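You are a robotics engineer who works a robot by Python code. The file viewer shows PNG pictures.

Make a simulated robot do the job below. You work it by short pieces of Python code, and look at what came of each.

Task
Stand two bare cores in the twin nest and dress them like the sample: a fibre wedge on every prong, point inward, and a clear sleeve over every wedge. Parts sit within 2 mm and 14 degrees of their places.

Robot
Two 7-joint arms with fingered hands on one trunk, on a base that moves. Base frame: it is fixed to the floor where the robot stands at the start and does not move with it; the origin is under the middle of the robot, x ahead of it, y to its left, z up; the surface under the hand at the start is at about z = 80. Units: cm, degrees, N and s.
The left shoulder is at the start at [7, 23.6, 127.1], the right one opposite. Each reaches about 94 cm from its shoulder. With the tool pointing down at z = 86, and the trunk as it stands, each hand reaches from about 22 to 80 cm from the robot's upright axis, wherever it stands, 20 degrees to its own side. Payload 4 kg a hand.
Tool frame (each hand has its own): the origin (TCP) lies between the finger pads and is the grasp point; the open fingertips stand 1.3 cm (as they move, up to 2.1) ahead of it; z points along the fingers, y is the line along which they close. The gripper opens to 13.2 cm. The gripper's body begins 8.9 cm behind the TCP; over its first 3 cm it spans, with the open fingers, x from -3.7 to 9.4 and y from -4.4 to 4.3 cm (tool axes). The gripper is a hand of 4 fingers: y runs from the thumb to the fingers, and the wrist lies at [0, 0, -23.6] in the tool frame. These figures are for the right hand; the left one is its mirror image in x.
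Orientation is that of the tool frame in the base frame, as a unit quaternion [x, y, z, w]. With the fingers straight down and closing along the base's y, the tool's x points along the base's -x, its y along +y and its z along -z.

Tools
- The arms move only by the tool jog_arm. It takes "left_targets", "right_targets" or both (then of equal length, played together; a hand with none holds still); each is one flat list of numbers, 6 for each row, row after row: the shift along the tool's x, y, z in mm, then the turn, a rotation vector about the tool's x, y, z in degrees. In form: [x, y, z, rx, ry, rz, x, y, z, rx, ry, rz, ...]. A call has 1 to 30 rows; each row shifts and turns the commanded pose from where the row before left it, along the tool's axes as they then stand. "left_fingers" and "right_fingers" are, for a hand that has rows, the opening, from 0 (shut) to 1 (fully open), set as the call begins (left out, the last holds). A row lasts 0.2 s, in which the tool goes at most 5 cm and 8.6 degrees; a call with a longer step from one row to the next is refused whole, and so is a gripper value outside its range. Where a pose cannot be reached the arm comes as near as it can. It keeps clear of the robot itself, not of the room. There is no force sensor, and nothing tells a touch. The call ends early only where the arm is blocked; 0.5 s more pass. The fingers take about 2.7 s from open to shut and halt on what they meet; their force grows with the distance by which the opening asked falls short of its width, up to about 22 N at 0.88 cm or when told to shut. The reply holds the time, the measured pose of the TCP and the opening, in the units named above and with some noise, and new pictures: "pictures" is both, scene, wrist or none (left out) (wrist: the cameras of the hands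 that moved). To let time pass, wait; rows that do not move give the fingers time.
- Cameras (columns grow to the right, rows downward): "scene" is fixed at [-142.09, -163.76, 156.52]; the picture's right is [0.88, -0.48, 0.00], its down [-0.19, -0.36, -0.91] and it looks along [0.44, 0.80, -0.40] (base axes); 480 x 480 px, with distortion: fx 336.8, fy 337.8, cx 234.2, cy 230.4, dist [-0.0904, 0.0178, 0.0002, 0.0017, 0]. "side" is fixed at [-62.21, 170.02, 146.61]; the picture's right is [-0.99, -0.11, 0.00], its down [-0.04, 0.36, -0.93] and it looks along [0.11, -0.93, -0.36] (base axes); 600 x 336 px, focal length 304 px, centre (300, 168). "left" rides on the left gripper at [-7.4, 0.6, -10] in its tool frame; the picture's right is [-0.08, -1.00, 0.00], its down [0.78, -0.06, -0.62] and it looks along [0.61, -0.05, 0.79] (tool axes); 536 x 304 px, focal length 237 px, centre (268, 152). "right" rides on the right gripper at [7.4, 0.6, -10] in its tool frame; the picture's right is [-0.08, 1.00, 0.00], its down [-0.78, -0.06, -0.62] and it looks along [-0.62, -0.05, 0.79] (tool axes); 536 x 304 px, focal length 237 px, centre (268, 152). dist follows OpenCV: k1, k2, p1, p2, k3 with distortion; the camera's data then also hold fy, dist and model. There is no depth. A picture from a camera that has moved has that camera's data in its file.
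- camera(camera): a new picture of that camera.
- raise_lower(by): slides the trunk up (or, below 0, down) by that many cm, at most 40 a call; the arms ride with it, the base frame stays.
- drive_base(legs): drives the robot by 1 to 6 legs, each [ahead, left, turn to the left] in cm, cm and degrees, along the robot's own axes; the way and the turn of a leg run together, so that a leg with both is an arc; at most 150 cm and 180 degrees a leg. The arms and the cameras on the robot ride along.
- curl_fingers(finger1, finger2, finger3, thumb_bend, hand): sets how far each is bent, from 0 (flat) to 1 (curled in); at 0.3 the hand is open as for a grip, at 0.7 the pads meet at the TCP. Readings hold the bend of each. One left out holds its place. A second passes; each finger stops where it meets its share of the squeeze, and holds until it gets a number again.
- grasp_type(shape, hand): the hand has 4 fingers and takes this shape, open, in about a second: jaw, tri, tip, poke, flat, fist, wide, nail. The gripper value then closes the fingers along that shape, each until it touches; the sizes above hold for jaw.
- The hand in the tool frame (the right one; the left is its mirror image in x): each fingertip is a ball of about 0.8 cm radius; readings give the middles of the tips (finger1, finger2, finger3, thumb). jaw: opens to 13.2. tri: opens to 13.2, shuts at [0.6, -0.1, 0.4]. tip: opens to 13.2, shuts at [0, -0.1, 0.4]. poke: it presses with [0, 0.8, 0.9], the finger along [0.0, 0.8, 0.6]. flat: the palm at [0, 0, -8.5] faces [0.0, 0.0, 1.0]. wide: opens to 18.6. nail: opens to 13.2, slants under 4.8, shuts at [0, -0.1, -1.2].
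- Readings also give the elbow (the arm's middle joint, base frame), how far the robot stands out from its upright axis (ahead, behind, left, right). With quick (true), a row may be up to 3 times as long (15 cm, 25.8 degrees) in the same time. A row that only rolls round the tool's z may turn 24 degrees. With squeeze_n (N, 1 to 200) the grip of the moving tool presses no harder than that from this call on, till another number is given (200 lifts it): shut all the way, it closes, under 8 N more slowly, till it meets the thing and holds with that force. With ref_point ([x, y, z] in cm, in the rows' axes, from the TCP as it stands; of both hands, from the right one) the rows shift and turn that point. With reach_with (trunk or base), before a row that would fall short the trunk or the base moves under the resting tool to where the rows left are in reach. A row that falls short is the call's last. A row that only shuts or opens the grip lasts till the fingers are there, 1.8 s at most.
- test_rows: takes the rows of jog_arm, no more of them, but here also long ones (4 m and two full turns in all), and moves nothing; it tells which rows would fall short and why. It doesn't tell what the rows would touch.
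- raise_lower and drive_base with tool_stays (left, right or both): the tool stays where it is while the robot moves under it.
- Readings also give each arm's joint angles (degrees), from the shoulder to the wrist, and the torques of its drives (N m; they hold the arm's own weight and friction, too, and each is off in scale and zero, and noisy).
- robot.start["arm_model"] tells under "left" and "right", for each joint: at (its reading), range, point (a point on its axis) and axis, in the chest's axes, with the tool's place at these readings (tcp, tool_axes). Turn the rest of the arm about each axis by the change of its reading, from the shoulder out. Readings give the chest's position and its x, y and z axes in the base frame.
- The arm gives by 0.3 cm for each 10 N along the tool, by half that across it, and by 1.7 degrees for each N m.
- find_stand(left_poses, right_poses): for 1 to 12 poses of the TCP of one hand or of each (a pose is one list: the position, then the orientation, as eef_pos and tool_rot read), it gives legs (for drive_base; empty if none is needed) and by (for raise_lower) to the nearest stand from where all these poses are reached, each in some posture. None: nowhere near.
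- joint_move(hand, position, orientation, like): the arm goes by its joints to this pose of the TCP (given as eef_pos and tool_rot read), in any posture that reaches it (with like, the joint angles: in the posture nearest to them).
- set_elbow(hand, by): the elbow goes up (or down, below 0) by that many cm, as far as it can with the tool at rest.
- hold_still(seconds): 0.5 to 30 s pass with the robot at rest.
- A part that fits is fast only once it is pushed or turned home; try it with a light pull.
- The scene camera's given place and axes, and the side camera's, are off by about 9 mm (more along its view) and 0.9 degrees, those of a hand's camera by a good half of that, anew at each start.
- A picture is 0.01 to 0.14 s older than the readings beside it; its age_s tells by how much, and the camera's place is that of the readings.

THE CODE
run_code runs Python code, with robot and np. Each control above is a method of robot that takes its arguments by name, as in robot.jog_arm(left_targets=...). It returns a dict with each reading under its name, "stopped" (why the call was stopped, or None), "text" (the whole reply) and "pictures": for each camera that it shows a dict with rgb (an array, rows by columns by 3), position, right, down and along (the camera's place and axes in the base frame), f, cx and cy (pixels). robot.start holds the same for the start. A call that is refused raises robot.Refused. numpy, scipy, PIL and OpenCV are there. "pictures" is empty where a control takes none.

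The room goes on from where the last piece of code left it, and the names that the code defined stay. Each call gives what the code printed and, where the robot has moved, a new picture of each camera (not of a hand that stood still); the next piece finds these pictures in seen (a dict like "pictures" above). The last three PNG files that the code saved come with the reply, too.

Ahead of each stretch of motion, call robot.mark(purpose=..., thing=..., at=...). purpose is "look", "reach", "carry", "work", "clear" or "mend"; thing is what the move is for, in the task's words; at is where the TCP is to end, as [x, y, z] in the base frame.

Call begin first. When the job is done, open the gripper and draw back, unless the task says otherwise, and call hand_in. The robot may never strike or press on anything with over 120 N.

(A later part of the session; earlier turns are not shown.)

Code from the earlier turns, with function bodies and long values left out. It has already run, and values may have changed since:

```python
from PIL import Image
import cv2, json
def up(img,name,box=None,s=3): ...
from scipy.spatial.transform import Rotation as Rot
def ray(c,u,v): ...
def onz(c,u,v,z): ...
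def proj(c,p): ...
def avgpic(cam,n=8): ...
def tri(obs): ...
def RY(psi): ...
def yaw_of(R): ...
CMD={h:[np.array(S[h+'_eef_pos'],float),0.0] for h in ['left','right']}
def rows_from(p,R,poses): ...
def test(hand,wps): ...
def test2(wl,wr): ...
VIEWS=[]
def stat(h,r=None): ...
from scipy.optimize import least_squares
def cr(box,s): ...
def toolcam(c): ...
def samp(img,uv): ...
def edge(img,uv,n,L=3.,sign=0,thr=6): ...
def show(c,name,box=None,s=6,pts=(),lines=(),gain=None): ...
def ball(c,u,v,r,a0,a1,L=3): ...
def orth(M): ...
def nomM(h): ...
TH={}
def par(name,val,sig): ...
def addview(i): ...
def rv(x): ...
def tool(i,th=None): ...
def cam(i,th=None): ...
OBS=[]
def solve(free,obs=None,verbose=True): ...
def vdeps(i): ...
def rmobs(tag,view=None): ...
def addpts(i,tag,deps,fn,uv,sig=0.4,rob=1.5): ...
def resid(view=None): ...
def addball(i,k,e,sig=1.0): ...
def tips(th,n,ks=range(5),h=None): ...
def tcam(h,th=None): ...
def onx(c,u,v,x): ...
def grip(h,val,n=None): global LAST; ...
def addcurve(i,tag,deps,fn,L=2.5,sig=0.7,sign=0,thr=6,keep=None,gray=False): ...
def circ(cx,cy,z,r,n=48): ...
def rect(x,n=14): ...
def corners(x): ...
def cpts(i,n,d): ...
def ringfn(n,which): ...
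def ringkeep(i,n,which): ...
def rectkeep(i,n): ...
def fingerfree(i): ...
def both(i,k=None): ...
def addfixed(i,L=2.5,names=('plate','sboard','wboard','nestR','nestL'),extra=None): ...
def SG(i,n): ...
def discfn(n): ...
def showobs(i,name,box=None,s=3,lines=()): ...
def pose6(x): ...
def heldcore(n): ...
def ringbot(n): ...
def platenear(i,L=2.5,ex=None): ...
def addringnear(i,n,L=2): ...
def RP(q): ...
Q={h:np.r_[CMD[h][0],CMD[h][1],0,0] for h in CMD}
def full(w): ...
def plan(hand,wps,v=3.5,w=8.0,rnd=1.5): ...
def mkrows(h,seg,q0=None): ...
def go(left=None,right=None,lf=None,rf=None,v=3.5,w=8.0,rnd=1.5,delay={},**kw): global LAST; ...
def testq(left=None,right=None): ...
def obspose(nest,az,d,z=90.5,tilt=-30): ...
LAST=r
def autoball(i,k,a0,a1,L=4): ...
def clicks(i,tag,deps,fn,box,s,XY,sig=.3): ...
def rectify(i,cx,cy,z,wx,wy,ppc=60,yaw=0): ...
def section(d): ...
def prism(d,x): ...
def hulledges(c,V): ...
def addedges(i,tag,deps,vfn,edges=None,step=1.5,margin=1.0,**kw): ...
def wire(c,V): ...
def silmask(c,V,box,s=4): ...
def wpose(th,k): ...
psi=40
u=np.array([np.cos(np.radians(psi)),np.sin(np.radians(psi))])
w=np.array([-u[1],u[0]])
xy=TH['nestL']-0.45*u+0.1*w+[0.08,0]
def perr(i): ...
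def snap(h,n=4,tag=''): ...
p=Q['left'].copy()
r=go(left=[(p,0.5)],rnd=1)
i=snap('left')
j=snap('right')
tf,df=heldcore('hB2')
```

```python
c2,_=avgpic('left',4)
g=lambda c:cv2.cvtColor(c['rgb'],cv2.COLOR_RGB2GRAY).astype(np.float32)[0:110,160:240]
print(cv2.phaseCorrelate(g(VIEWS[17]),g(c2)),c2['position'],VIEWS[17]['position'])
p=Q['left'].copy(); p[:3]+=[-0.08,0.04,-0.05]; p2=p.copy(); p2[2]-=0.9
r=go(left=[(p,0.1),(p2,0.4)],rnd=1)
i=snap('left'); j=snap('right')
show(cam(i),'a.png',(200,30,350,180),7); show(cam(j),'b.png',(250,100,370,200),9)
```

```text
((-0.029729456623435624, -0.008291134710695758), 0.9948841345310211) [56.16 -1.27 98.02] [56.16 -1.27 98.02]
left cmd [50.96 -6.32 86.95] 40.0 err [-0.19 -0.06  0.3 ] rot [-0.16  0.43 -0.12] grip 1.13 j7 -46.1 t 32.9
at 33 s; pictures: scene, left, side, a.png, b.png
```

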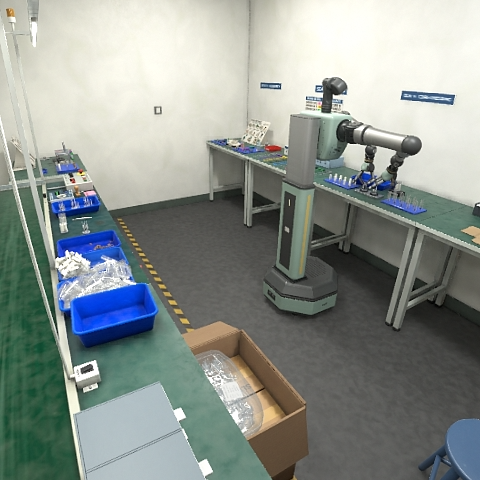

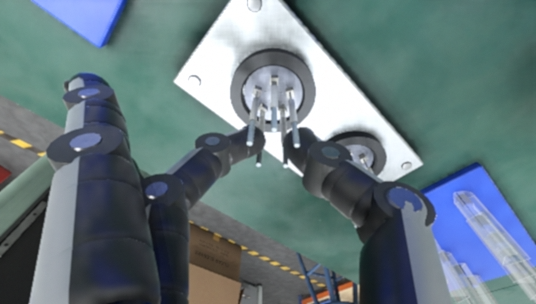

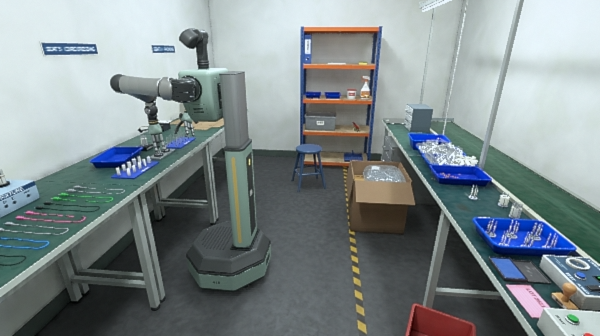

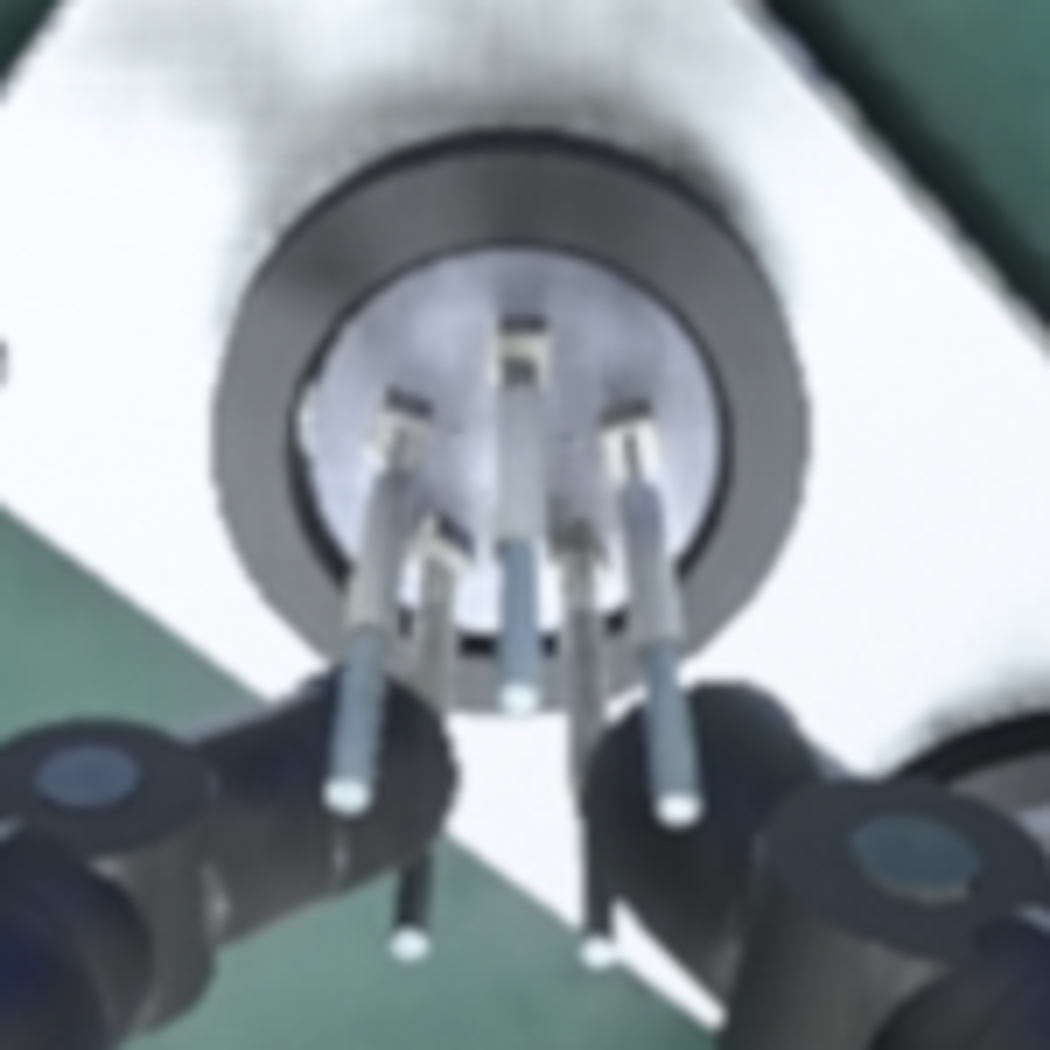

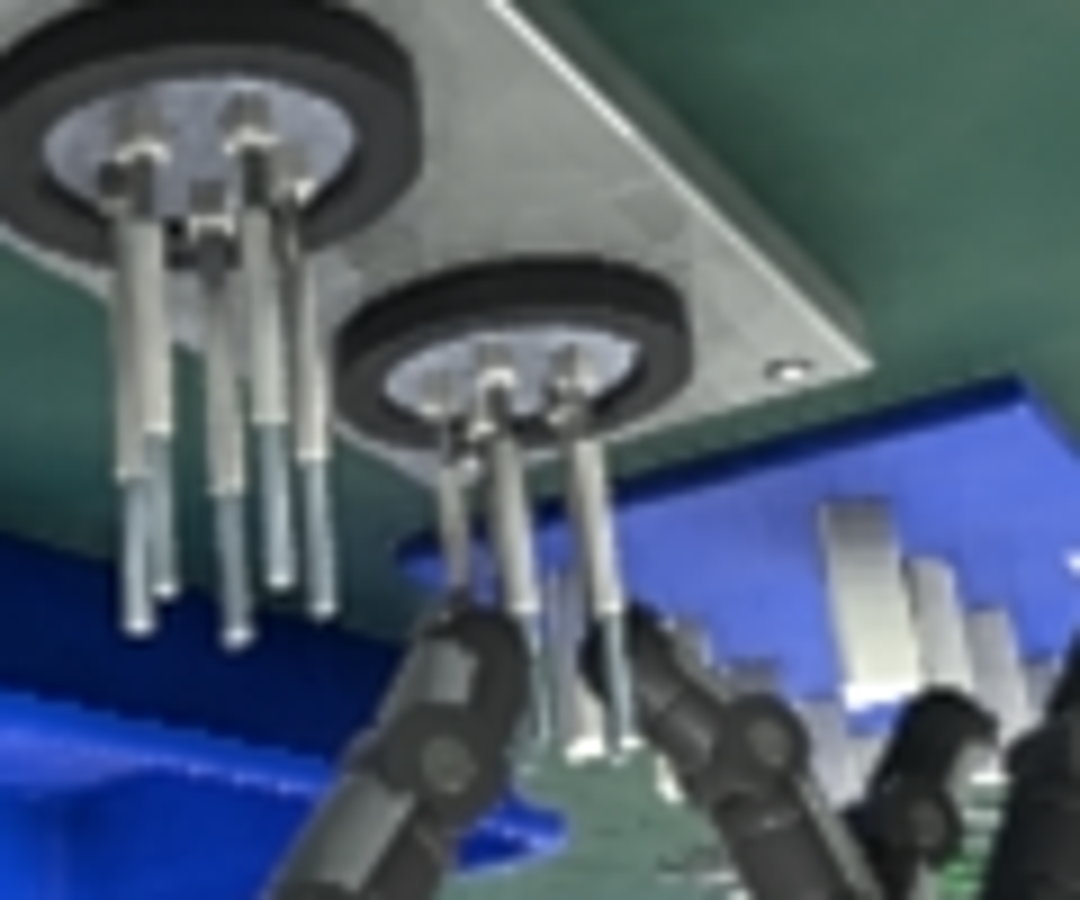

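```python
par('coreL',[51.08,-6.17,81.56,42.4],np.array([1,1,.3,20]))
def uv2(a): a=np.radians(a); return np.array([np.cos(a),np.sin(a)])
BIN=np.array([onz(cam(12),*p,84.6)[:2] for p in [(745/3,212/3),(1480/3,146/3),(690/3,60/3)]]); print(BIN)
def segd(p,a,b):
    t=np.clip((p-a)@(b-a)/((b-a)@(b-a)),0,1); return np.linalg.norm(p-a-t*(b-a))
def pick_clear(xy,F,others,rad=1.0,tall=()):
    f=uv2(F); s=uv2(F-90); m=9
    for sg in (-1,1):
        a=xy+f*6.6+s*2.3*sg; b=xy+f*10.3+s*2.3*sg
        for o in others: m=min(m,segd(o,a+f*0.6,b)-0.8-rad)
        for o,ro in tall: m=min(m,segd(o,a-f*1.5,b)-1.0-ro)
        for q in (a,b):
            n=BIN[1]-BIN[0]; n=np.array([-n[1],n[0]])/np.linalg.norm(n)
            m=min(m,max(-(q-BIN[0])@n,q[1]-BIN[0][1]-4)-0.8)
    return m
def wopts(k,left,types):
    out=[]
    for t in types:
        F=TH['w%d'%k][2]+(180 if t=='B' else 0)
        m=pick_clear(TH['w%d'%k][:2],F,[TH['w%d'%j][:2] for j in left if j!=k],tall=[(TH['nestL'],2.1)])
        if m>0.5:
            for ps in (F-90-720,F-90-360,F-90,F-90+360):
                if -70<ps<250: out.append((t,ps,m))
    return out
def wplan(left,prongs,pos,psi,types='AB',pen=0,W=3000):
    beam=[(0,tuple(left),tuple(prongs),pos,psi,())]
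    cache={}
    for step in range(len(left)):
        nb={}
        for cost,lf,pg,pos,psi,hist in beam:
            n='coreR' if any(p[0]=='coreR' for p in pg) else 'coreL'
            for k in lf:
                if (k,lf) not in cache: cache[k,lf]=wopts(k,lf,types)
                xy=TH['w%d'%k][:2]
                for t,ps,m in cache[k,lf]:
                    c1=max(np.linalg.norm(xy-pos)/3.3,abs(ps-psi)/8)+abs(ps-psi)/40
                    for p in pg:
                        if p[0]!=n: continue
                        F=TH[n][3]+72*p[1]+(180 if t=='B' else 0)
                        if abs((F-240+180)%360-180)<25: continue
                        for p2 in (F-90-720,F-90-360,F-90,F-90+360):
                            if not -85<p2<245: continue
                            c=cost+c1+max(np.linalg.norm(xy-TH[n][:2])/3.3,abs(p2-ps)/8)+abs(p2-ps)/40+(pen if t=='B' else 0)
                            key=(tuple(j for j in lf if j!=k),tuple(q for q in pg if q!=p),round(p2))
                            if key not in nb or nb[key][0]>c: nb[key]=(c,key[0],key[1],TH[n][:2],p2,hist+((k,t,round(ps),p,round(p2),round(m,1)),))
        beam=sorted(nb.values(),key=lambda b:b[0])[:W]
        if not beam: print('dead at',step); return None
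    return beam[0][0],beam[0][-1]
PG=[(n,k) for n in('coreR','coreL') for k in range(5)]
for ty,pen in (('A',0),('AB',6),('AB',0)):
    res=wplan(range(10),PG,TH['nestL'],40,ty,pen,600)
    if res: print(ty,pen,res[0]); [print('  ',h) for h in res[1]]
```

```text
[[ 59.85  15.29]
 [ 64.2  -10.3 ]
 [ 64.69  17.22]]
dead at 2
AB 6 214.3987787303082
   (4, 'A', -50, ('coreR', 0), -27, np.float64(1.1))
   (2, 'B', 6, ('coreR', 4), 81, np.float64(1.1))
   (0, 'A', 26, ('coreR', 1), 45, np.float64(0.9))
   (1, 'A', 110, ('coreR', 2), 117, 9)
   (6, 'A', 158, ('coreR', 3), 189, np.float64(0.8))
   (3, 'B', 122, ('coreL', 4), 60, 9)
   (9, 'A', 142, ('coreL', 2), 96, np.float64(1.6))
   (7, 'A', 14, ('coreL', 0), -48, np.float64(0.8))
   (8, 'B', -30, ('coreL', 3), -12, np.float64(6.5))
   (5, 'A', 14, ('coreL', 1), 24, np.float64(3.0))
AB 0 191.5490030419486
   (4, 'A', -50, ('coreR', 0), -27, np.float64(1.1))
   (9, 'B', -38, ('coreR', 3), 9, 9)
   (2, 'B', 6, ('coreR', 4), 81, np.float64(1.1))
   (0, 'A', 26, ('coreR', 1), 45, np.float64(0.9))
   (1, 'A', 110, ('coreR', 2), 117, 9)
   (6, 'A', 158, ('coreL', 2), 96, np.float64(0.8))
   (3, 'B', 122, ('coreL', 4), 60, 9)
   (7, 'A', 14, ('coreL', 0), -48, np.float64(0.8))
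   (8, 'B', -30, ('coreL', 3), -12, np.float64(6.5))
   (5, 'A', 14, ('coreL', 1), 24, np.float64(3.0))
at 33 s; pictures: none, as the robot has not moved
```

```python
robot.mark(purpose='clear',thing='bare core',at=[51.0,-6.3,90.5])
r=grip('left',0.22)
k=1; x=TH['w1']; psi=x[2]-90
robot.mark(purpose='reach',thing='fibre wedge',at=[float(x[0]),float(x[1]),84.4])
p=Q['left']
r=go(left=[([p[0],p[1],90.6,40],1.8),[x[0]+.1,x[1]-1,90.3,psi],([x[0]+.1,x[1],87.2,psi],2)],v=3)
print(r['left_fingertips'])
i=snap('left'); j=snap('right')
show(cam(i),'a.png',s=3,lines=[sum([wire(cam(i),prism(TH['wdim'],wpose(TH,k))) for k in range(10) if k in(0,1,2,5,6)],[])]); show(cam(i),'b.png',(200,60,340,180),9); show(cam(j),'c.png',(250,100,390,200),9)
```

```text
left cmd [50.96 -6.32 86.95] 40.0 err [-0.19 -0.07  0.31] rot [-0.16  0.43 -0.12] grip 3.04 j7 -46.1 t 34.6
[0.04, 2.32, 0.47] [-0.01, -2.42, 0.34] None
left cmd [49.56 11.89 87.2 ] 110.0 err [-0.22 -0.1   0.3 ] rot [ 0.1   0.35 -0.05] grip 3.04 j7 15.7 t 37.8
[[-2.3, 10.27, -1.28], [0.04, 2.32, 0.47], [2.3, 10.27, -1.23], [-0.01, -2.42, 0.34]]
at 38 s; pictures: scene, left, side, a.png, b.png, c.png
```

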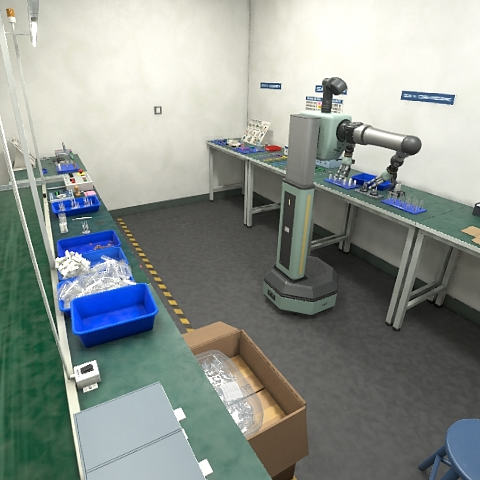

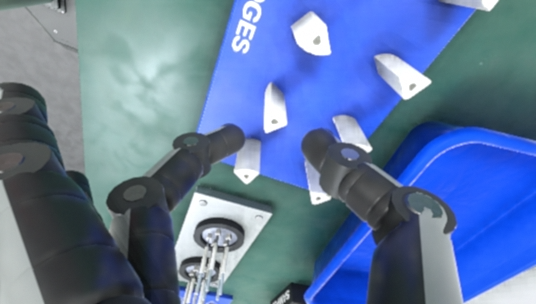

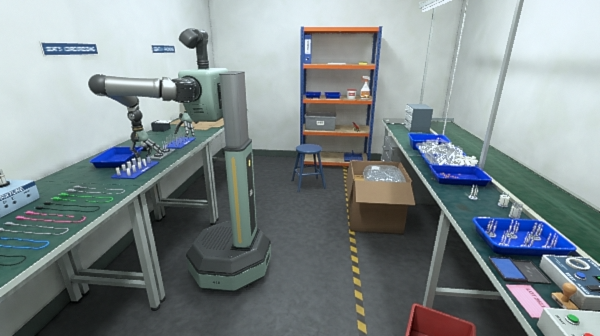

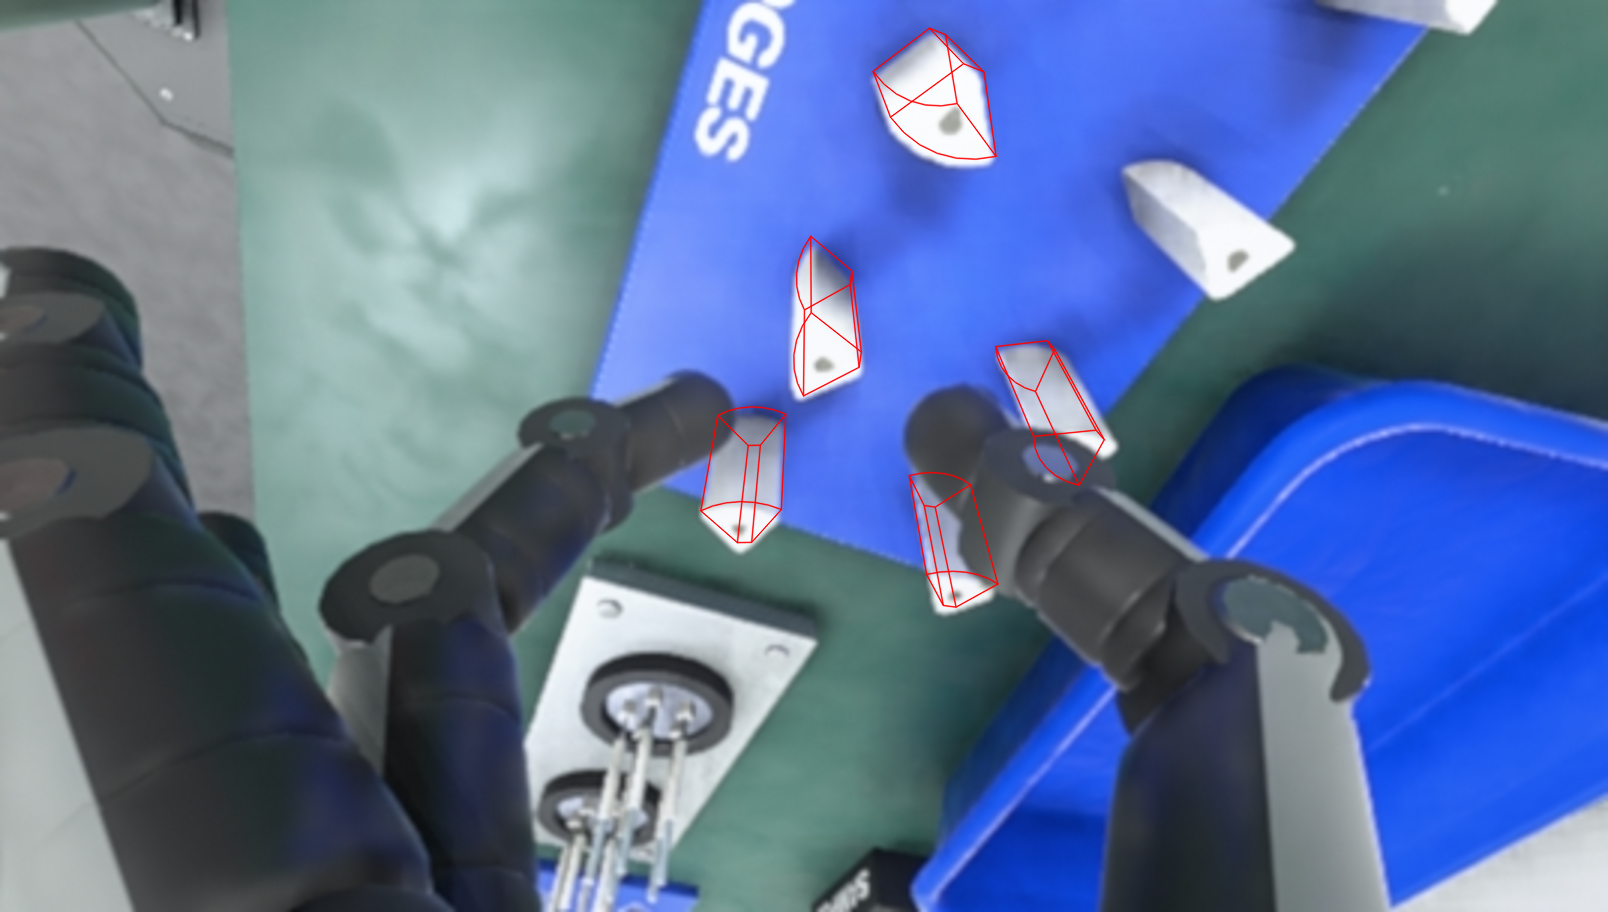

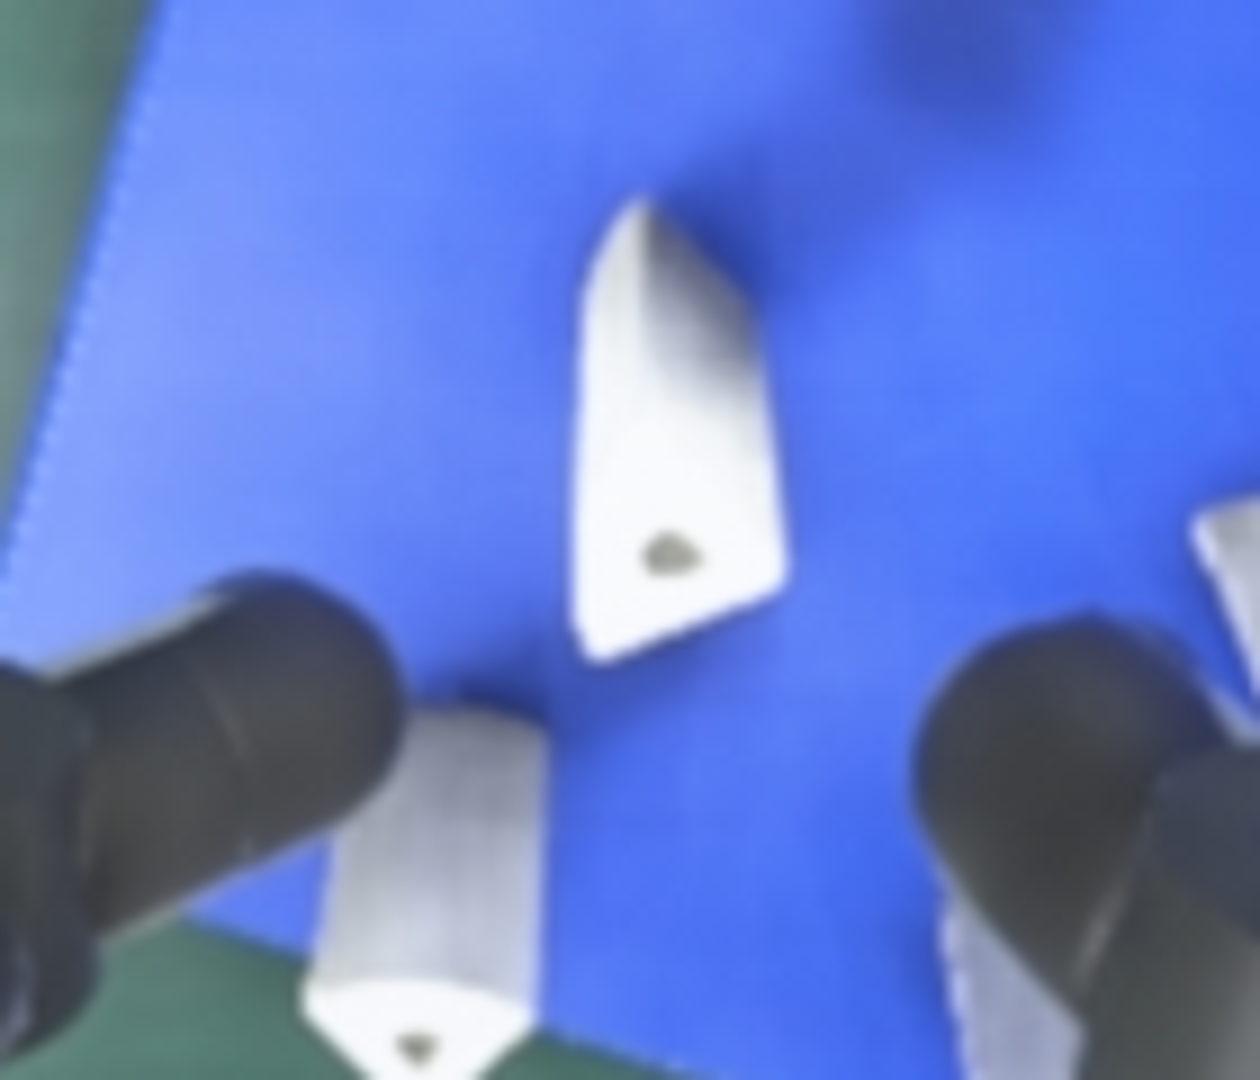

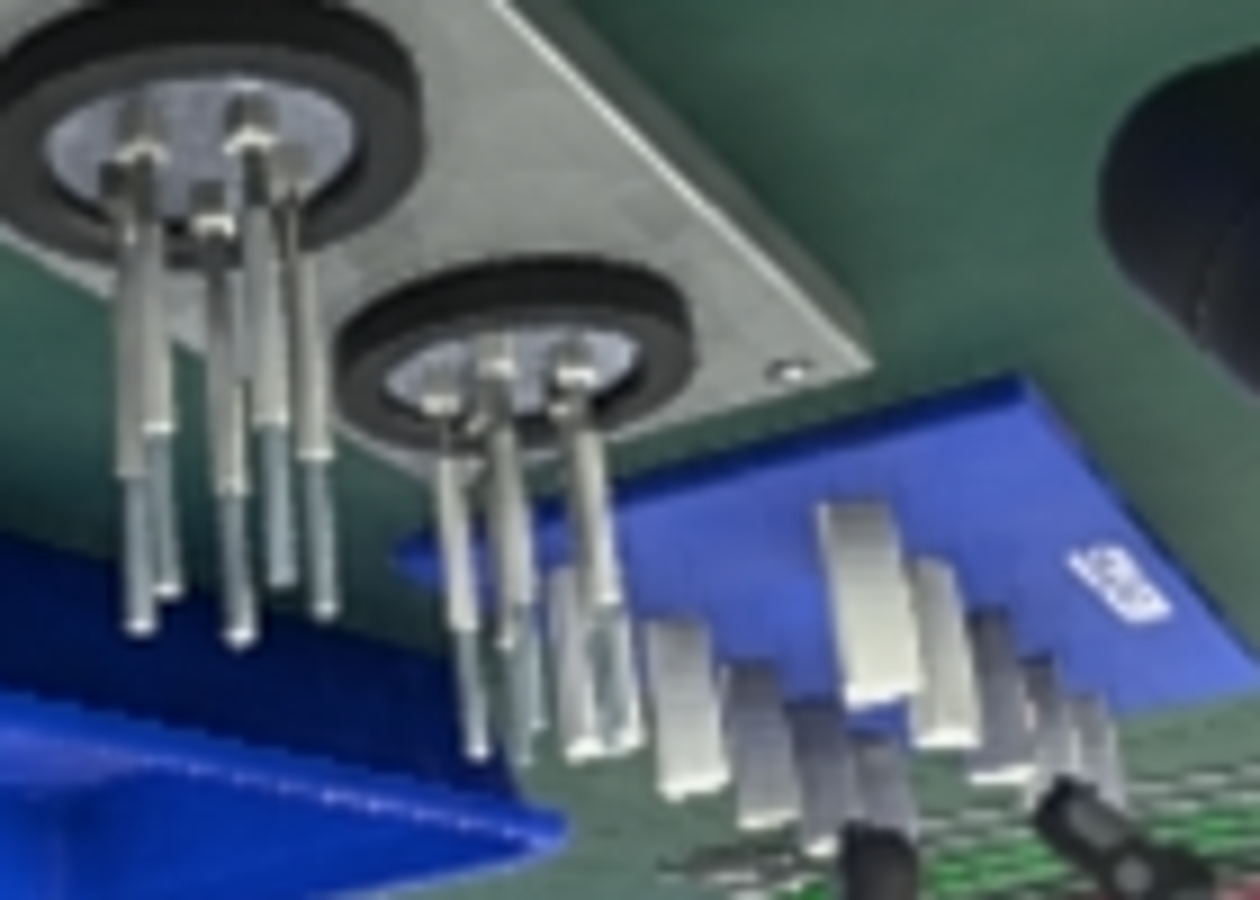

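```python
iw=len(VIEWS)-2
def addwedge(i,k,L=2,keep=None,sig=.7):
    return addedges(i,'w%d'%k,['w%d'%k,'wdim','wboard'],lambda th,k=k:prism(th['wdim'],wpose(th,k)),L=L,keep=both(i,keep),thr=8,sig=sig)
def blob(i,uv,r=4,dark=True):
    g=VIEWS[i]['rgb'].astype(float).mean(2)
    for it in range(4):
        Y,X=np.mgrid[int(uv[1])-r-1:int(uv[1])+r+2,int(uv[0])-r-1:int(uv[0])+r+2]; Y=np.clip(Y,0,303);X=np.clip(X,0,535); v=g[Y,X]; d=np.hypot(X+.5-uv[0],Y+.5-uv[1])
        ring=np.median(v[(d>r-1)&(d<r+.5)]); w=np.clip((ring-v if dark else v-ring)-6,0,None)*(d<r)
        if w.sum()==0: return None
        uv=np.array([(w*(X+.5)).sum(),(w*(Y+.5)).sum()])/w.sum()
    return uv
def holept(th,k):
    x=th['w%d'%k]; return np.array([[*(x[:2]+th['hole'][0]*uv2(x[2])),th['wboard'][2]+th['wdim'][3]]])
par('hole',[0.],1e-3)
def addhole(i,k,r=4):
    uv=blob(i,proj(cam(i),holept(TH,k))[0],r)
    if uv is not None: addpts(i,'hole%d'%k,['w%d'%k,'wdim','wboard'],lambda th,k=k:holept(th,k),[uv],sig=.35)
par('wdim',[0.42,0.15,1.87,4.05],np.array([.15,.08,.15,.3]))
for rep in range(3):
    L=2.5 if rep==0 else 1.5
    addfixed(iw,L=L,names=('wboard','plate','nestL')); rmobs('nestLi',iw); addringnear(iw,'nestL',L)
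    for k in (0,1,2,7): addwedge(iw,k,L); addhole(iw,k,{0:3,1:5,2:7,7:5}[k])
    for k in range(10):
        if k!=2: addwedge(12,k,1.5,sig=1.2); addhole(12,k,3)
        if k<5: addwedge(3,k,1.5,sig=1.2); addhole(3,k,3)
    addwedge(0,0,1.5); addwedge(2,5,1.5); addhole(0,0,2); addhole(2,5,2); addhole(2,0,2)
    solve(list(TH),verbose=False)
for k in ['camleft','wdim','wboard']+['w%d'%k for k in range(10)]: print(k,np.round(TH[k],3).tolist())
resid(iw); perr(iw)
ims=[]
for k,i in ((2,iw),(1,iw),(7,iw)):
    x=TH['w%d'%k]; im=rectify(i,x[0],x[1],TH['wboard'][2]+TH['wdim'][3],2.6,2.6,200,x[2]).copy()
    s=section(TH['wdim']); cv2.polylines(im,[((260-s[:,::-1]*200)).astype(np.int32)],True,(255,0,0),1,cv2.LINE_AA); cv2.circle(im,(260,260),30,(0,255,0),1,cv2.LINE_AA); ims.append(im)
Image.fromarray(np.hstack(ims)).save('a.png')
```

```text
camleft [0.106, 0.349, 0.261, 0.019, 0.048, -0.085]
wdim [0.386, 0.129, 1.796, 3.997]
wboard [51.59, 16.812, 80.75, 1.139, 13.358, 25.783]
w0 [49.555, 6.827, 110.696]
w1 [49.437, 11.806, 194.061]
w2 [49.376, 16.796, 277.189]
w3 [49.264, 21.833, 23.025]
w4 [49.188, 26.838, 21.352]
w5 [55.599, 6.962, 88.012]
w6 [55.48, 11.991, 240.99]
w7 [55.363, 16.973, 108.111]
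w8 [55.265, 21.929, 240.758]
w9 [55.148, 26.932, 230.101]
21 wboard 18 rms 0.57 | 21 plate 16 rms 0.20 | 21 nestLo 22 rms 0.21 | 21 nestLb 22 rms 0.18 | 21 w0 49 rms 0.24 | 21 hole0 2 rms 0.09 | 21 w1 74 rms 0.18 | 21 hole1 2 rms 0.16 | 21 w2 80 rms 0.16 | 21 hole2 2 rms 0.16 | 21 w7 95 rms 0.17 | 21 hole7 2 rms 0.23 | 
21 left cmd [-0.22 -0.05  0.27] read [-0.01  0.05 -0.03] campl [ 0.08  0.11 -0.1 ] rot [0.07 0.32 0.02]
at 38 s; pictures: a.png
```

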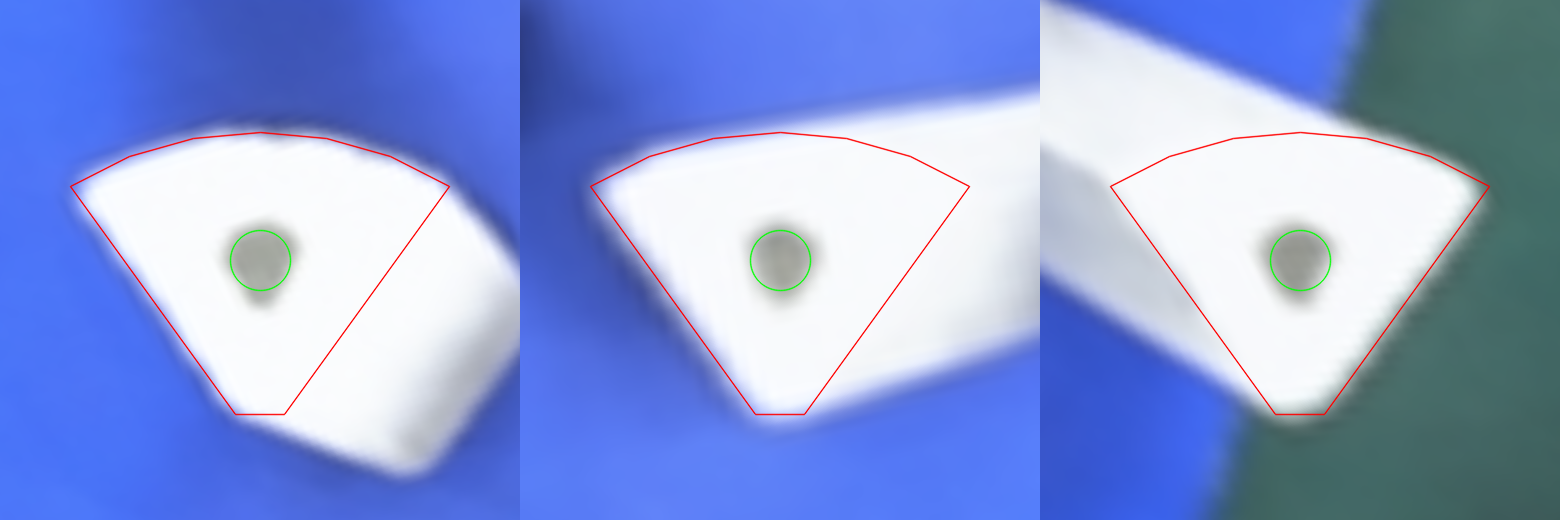

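```python
def toQ(p,R,psi_near):
    f=least_squares(lambda x:(RP([0,0,0,*x]).inv()*R).as_rotvec(),[psi_near,0,0]); return np.r_[p,f.x]
def cmd_for(i,p_des,R_des):
    """command that brings the true tool to p_des,R_des, from the error seen in view i"""
    c=VIEWS[i];p,R=tool(i);q=c['q']; E=Rot.from_matrix(R)*RP(q).inv()
    d=(R_des*Rot.from_matrix(R).inv()).as_rotvec(degrees=True)[2]
    return toQ(np.array(p_des)-(p-q[:3]),E.inv()*R_des,q[3]+d)
def wedge_grasp(i,k,typ,depth=0.65):
    x=TH['w%d'%k]; F=x[2]+(180 if typ=='B' else 0); xy=x[:2]-0.065*uv2(x[2])+0.05*uv2(F)
    return cmd_for(i,[*xy,TH['wboard'][2]+TH['wdim'][3]-depth+0.37],RY(F-90))
q=wedge_grasp(iw,1,'A'); print(q)
q1=q.copy(); q1[2]+=1.7
r=go(left=[(q1,1.2),(q,1.2)],lf=0.17,rnd=1)
i0=snap('left')
r=grip('left',0.0,4); print(r['left_fingertips'])
i=snap('left')
a=show(cam(i0),None,(220,70,330,180),7,lines=[wire(cam(i0),prism(TH['wdim'],wpose(TH,1)))]); b=show(cam(i),None,(220,70,330,180),7,lines=[wire(cam(i),prism(TH['wdim'],wpose(TH,1)))])
Image.fromarray(np.hstack([a,b])).save('a.png')
```

```text
[ 49.68  11.86  84.19 104.05   0.29   0.14]
left cmd [49.68 11.86 84.19] 104.0 err [-0.16 -0.14  0.21] rot [ 0.07  0.32 -0.15] grip 2.2 j7 8.0 t 39.0
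left cmd [49.68 11.86 84.19] 104.0 err [-0.13 -0.17  0.3 ] rot [ 0.05  0.48 -0.15] grip 0.95 j7 7.8 t 40.8
[-0.05, 1.25, 0.59] [0.0, -1.38, 0.32] None
[[-2.24, 8.81, -0.11], [-0.05, 1.25, 0.59], [2.32, 8.73, -0.09], [0.0, -1.38, 0.32]]
at 41 s; pictures: scene, left, side, a.png
```

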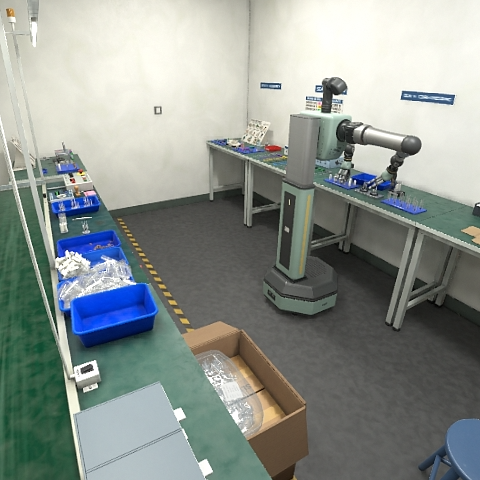

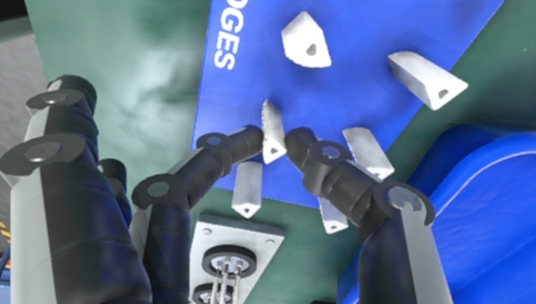

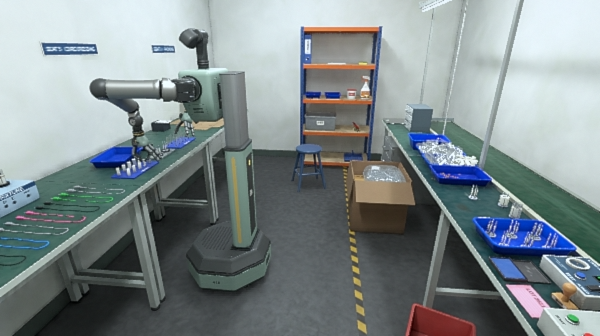

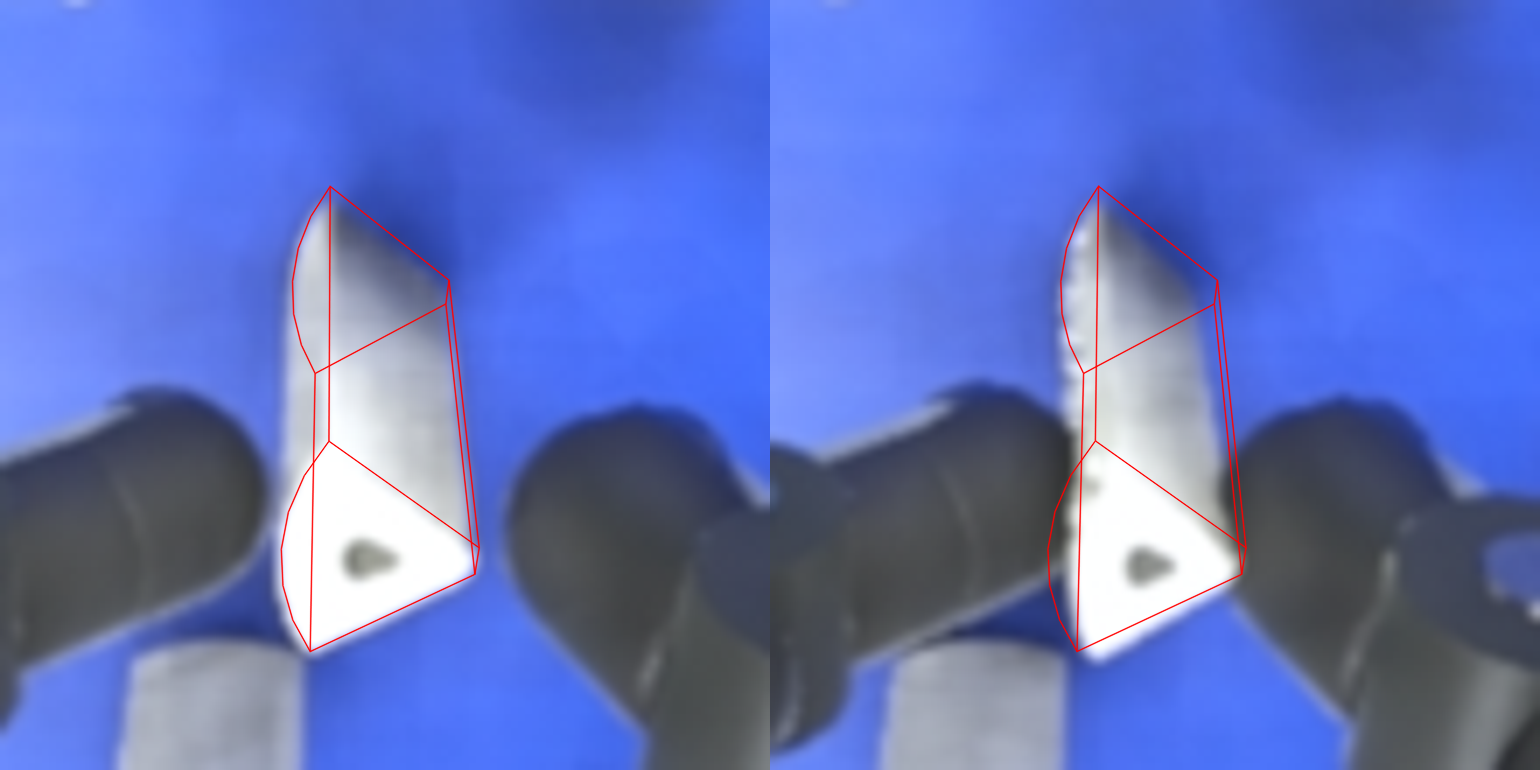

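```python
a=show(cam(i0),None,(250,92,298,170),14,gain=(100,255)); b=show(cam(i),None,(250,92,298,170),14,gain=(100,255))
Image.fromarray(np.hstack([a,b])).save('a.png')
j=snap('right')
a=show(cam(22),None,(335,145,375,200),14); b=show(cam(j),None,(335,145,375,200),14)
Image.fromarray(np.hstack([a,b])).save('b.png')
```

```text
at 41 s; pictures: a.png, b.png
```

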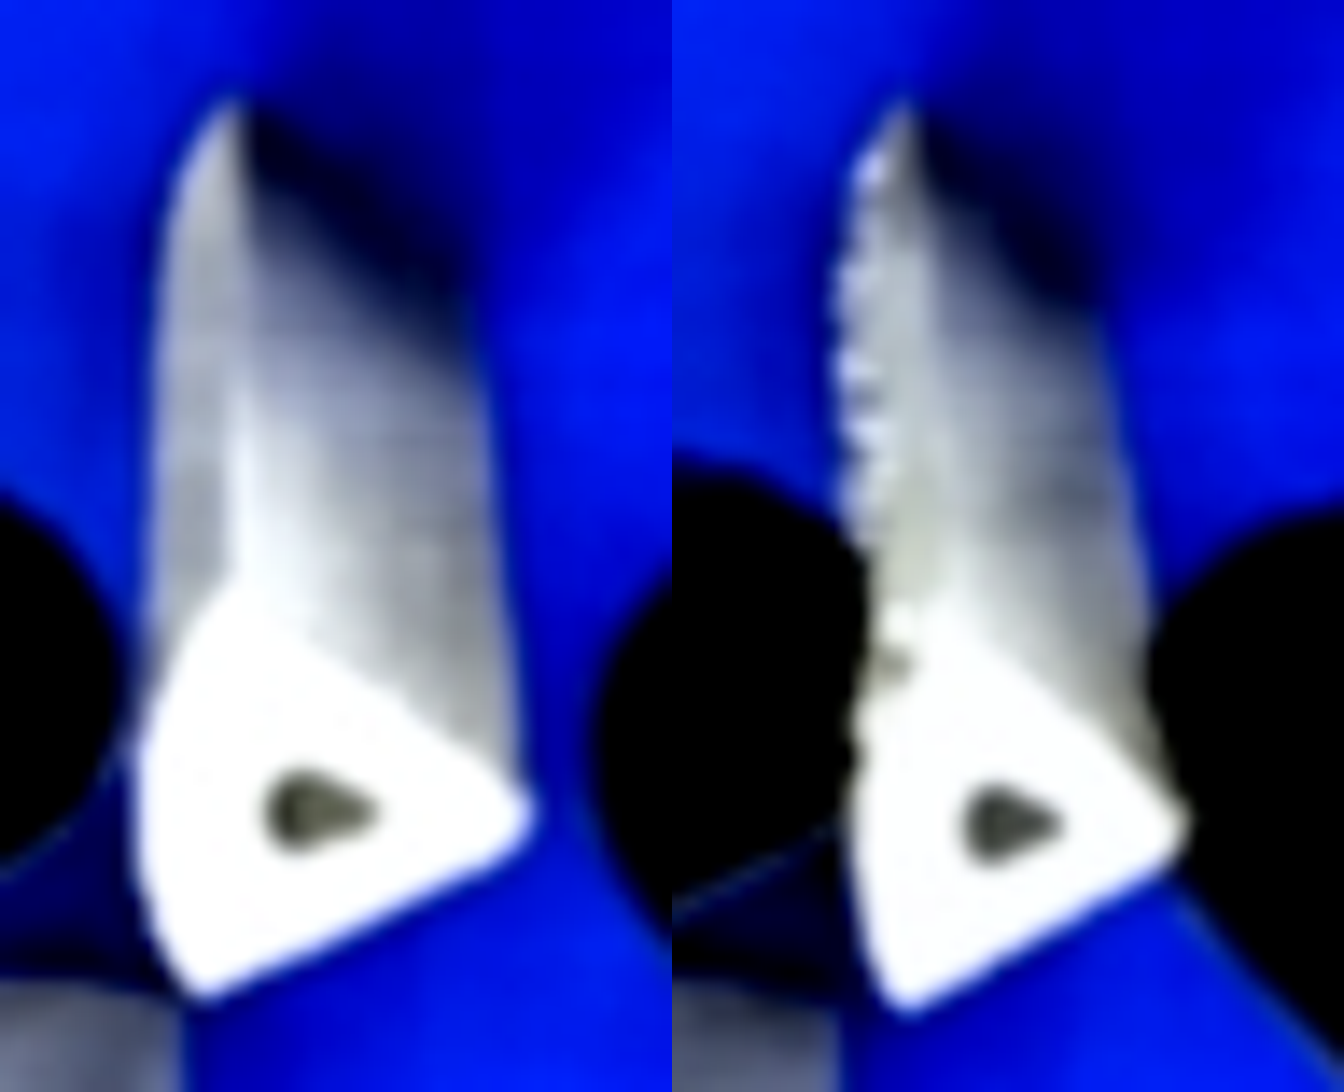

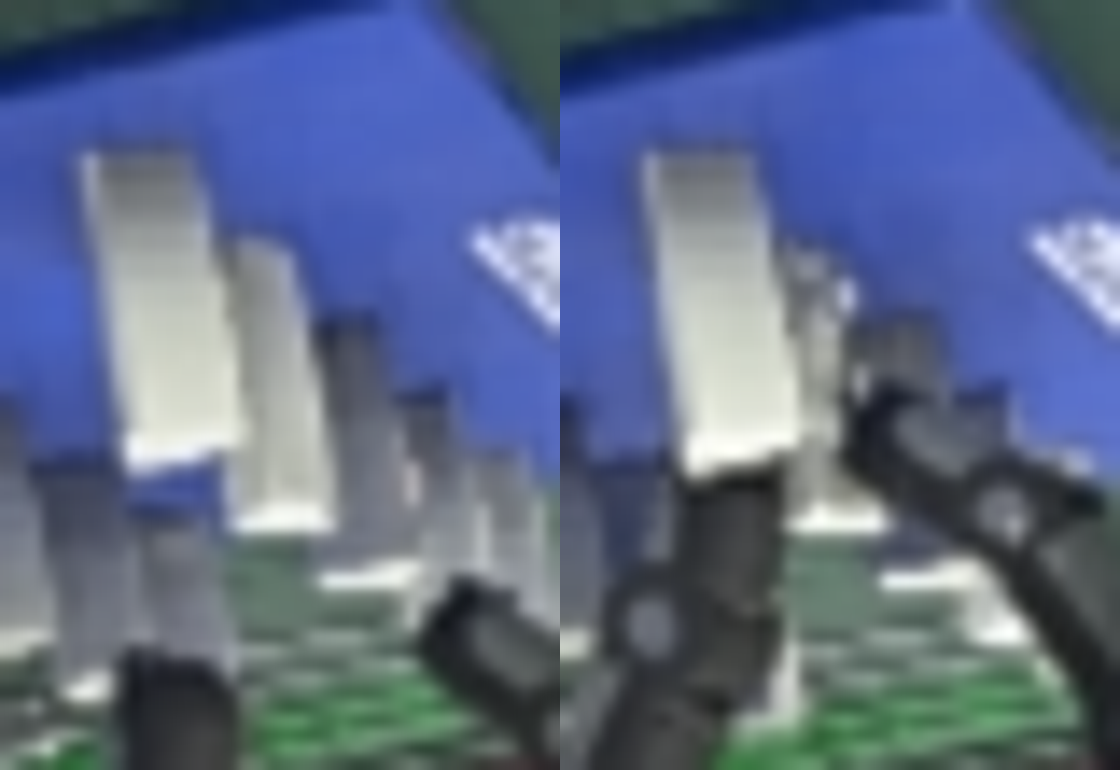

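```python
tgt=tips(TH,'coreR',[2])[0]
robot.mark(purpose='carry',thing='fibre wedge',at=[float(tgt[0]),float(tgt[1]),89.3])
q=Q['left'].copy(); q[2]+=4.6
r=go(left=[(q,1.0)],squeeze_n=2,rnd=1); print(r['left_fingertips'])
i1=i; i=snap('left'); j=snap('right')
a=show(cam(i1),None,(245,85,305,175),12); b=show(cam(i),None,(245,85,305,175),12)
Image.fromarray(np.hstack([a,b])).save('a.png'); show(cam(j),'b.png',(325,145,395,225),12)
```

```text
left cmd [49.68 11.86 88.79] 104.0 err [-0.14 -0.02  0.31] rot [ 0.07  0.32 -0.15] grip 0.8 j7 10.3 t 42.3
[[-2.36, 9.38, -0.52], [-0.05, 1.25, 0.59], [2.24, 9.39, -0.49], [0.05, -1.43, 0.42]]
at 42 s; pictures: scene, left, side, a.png, b.png
```

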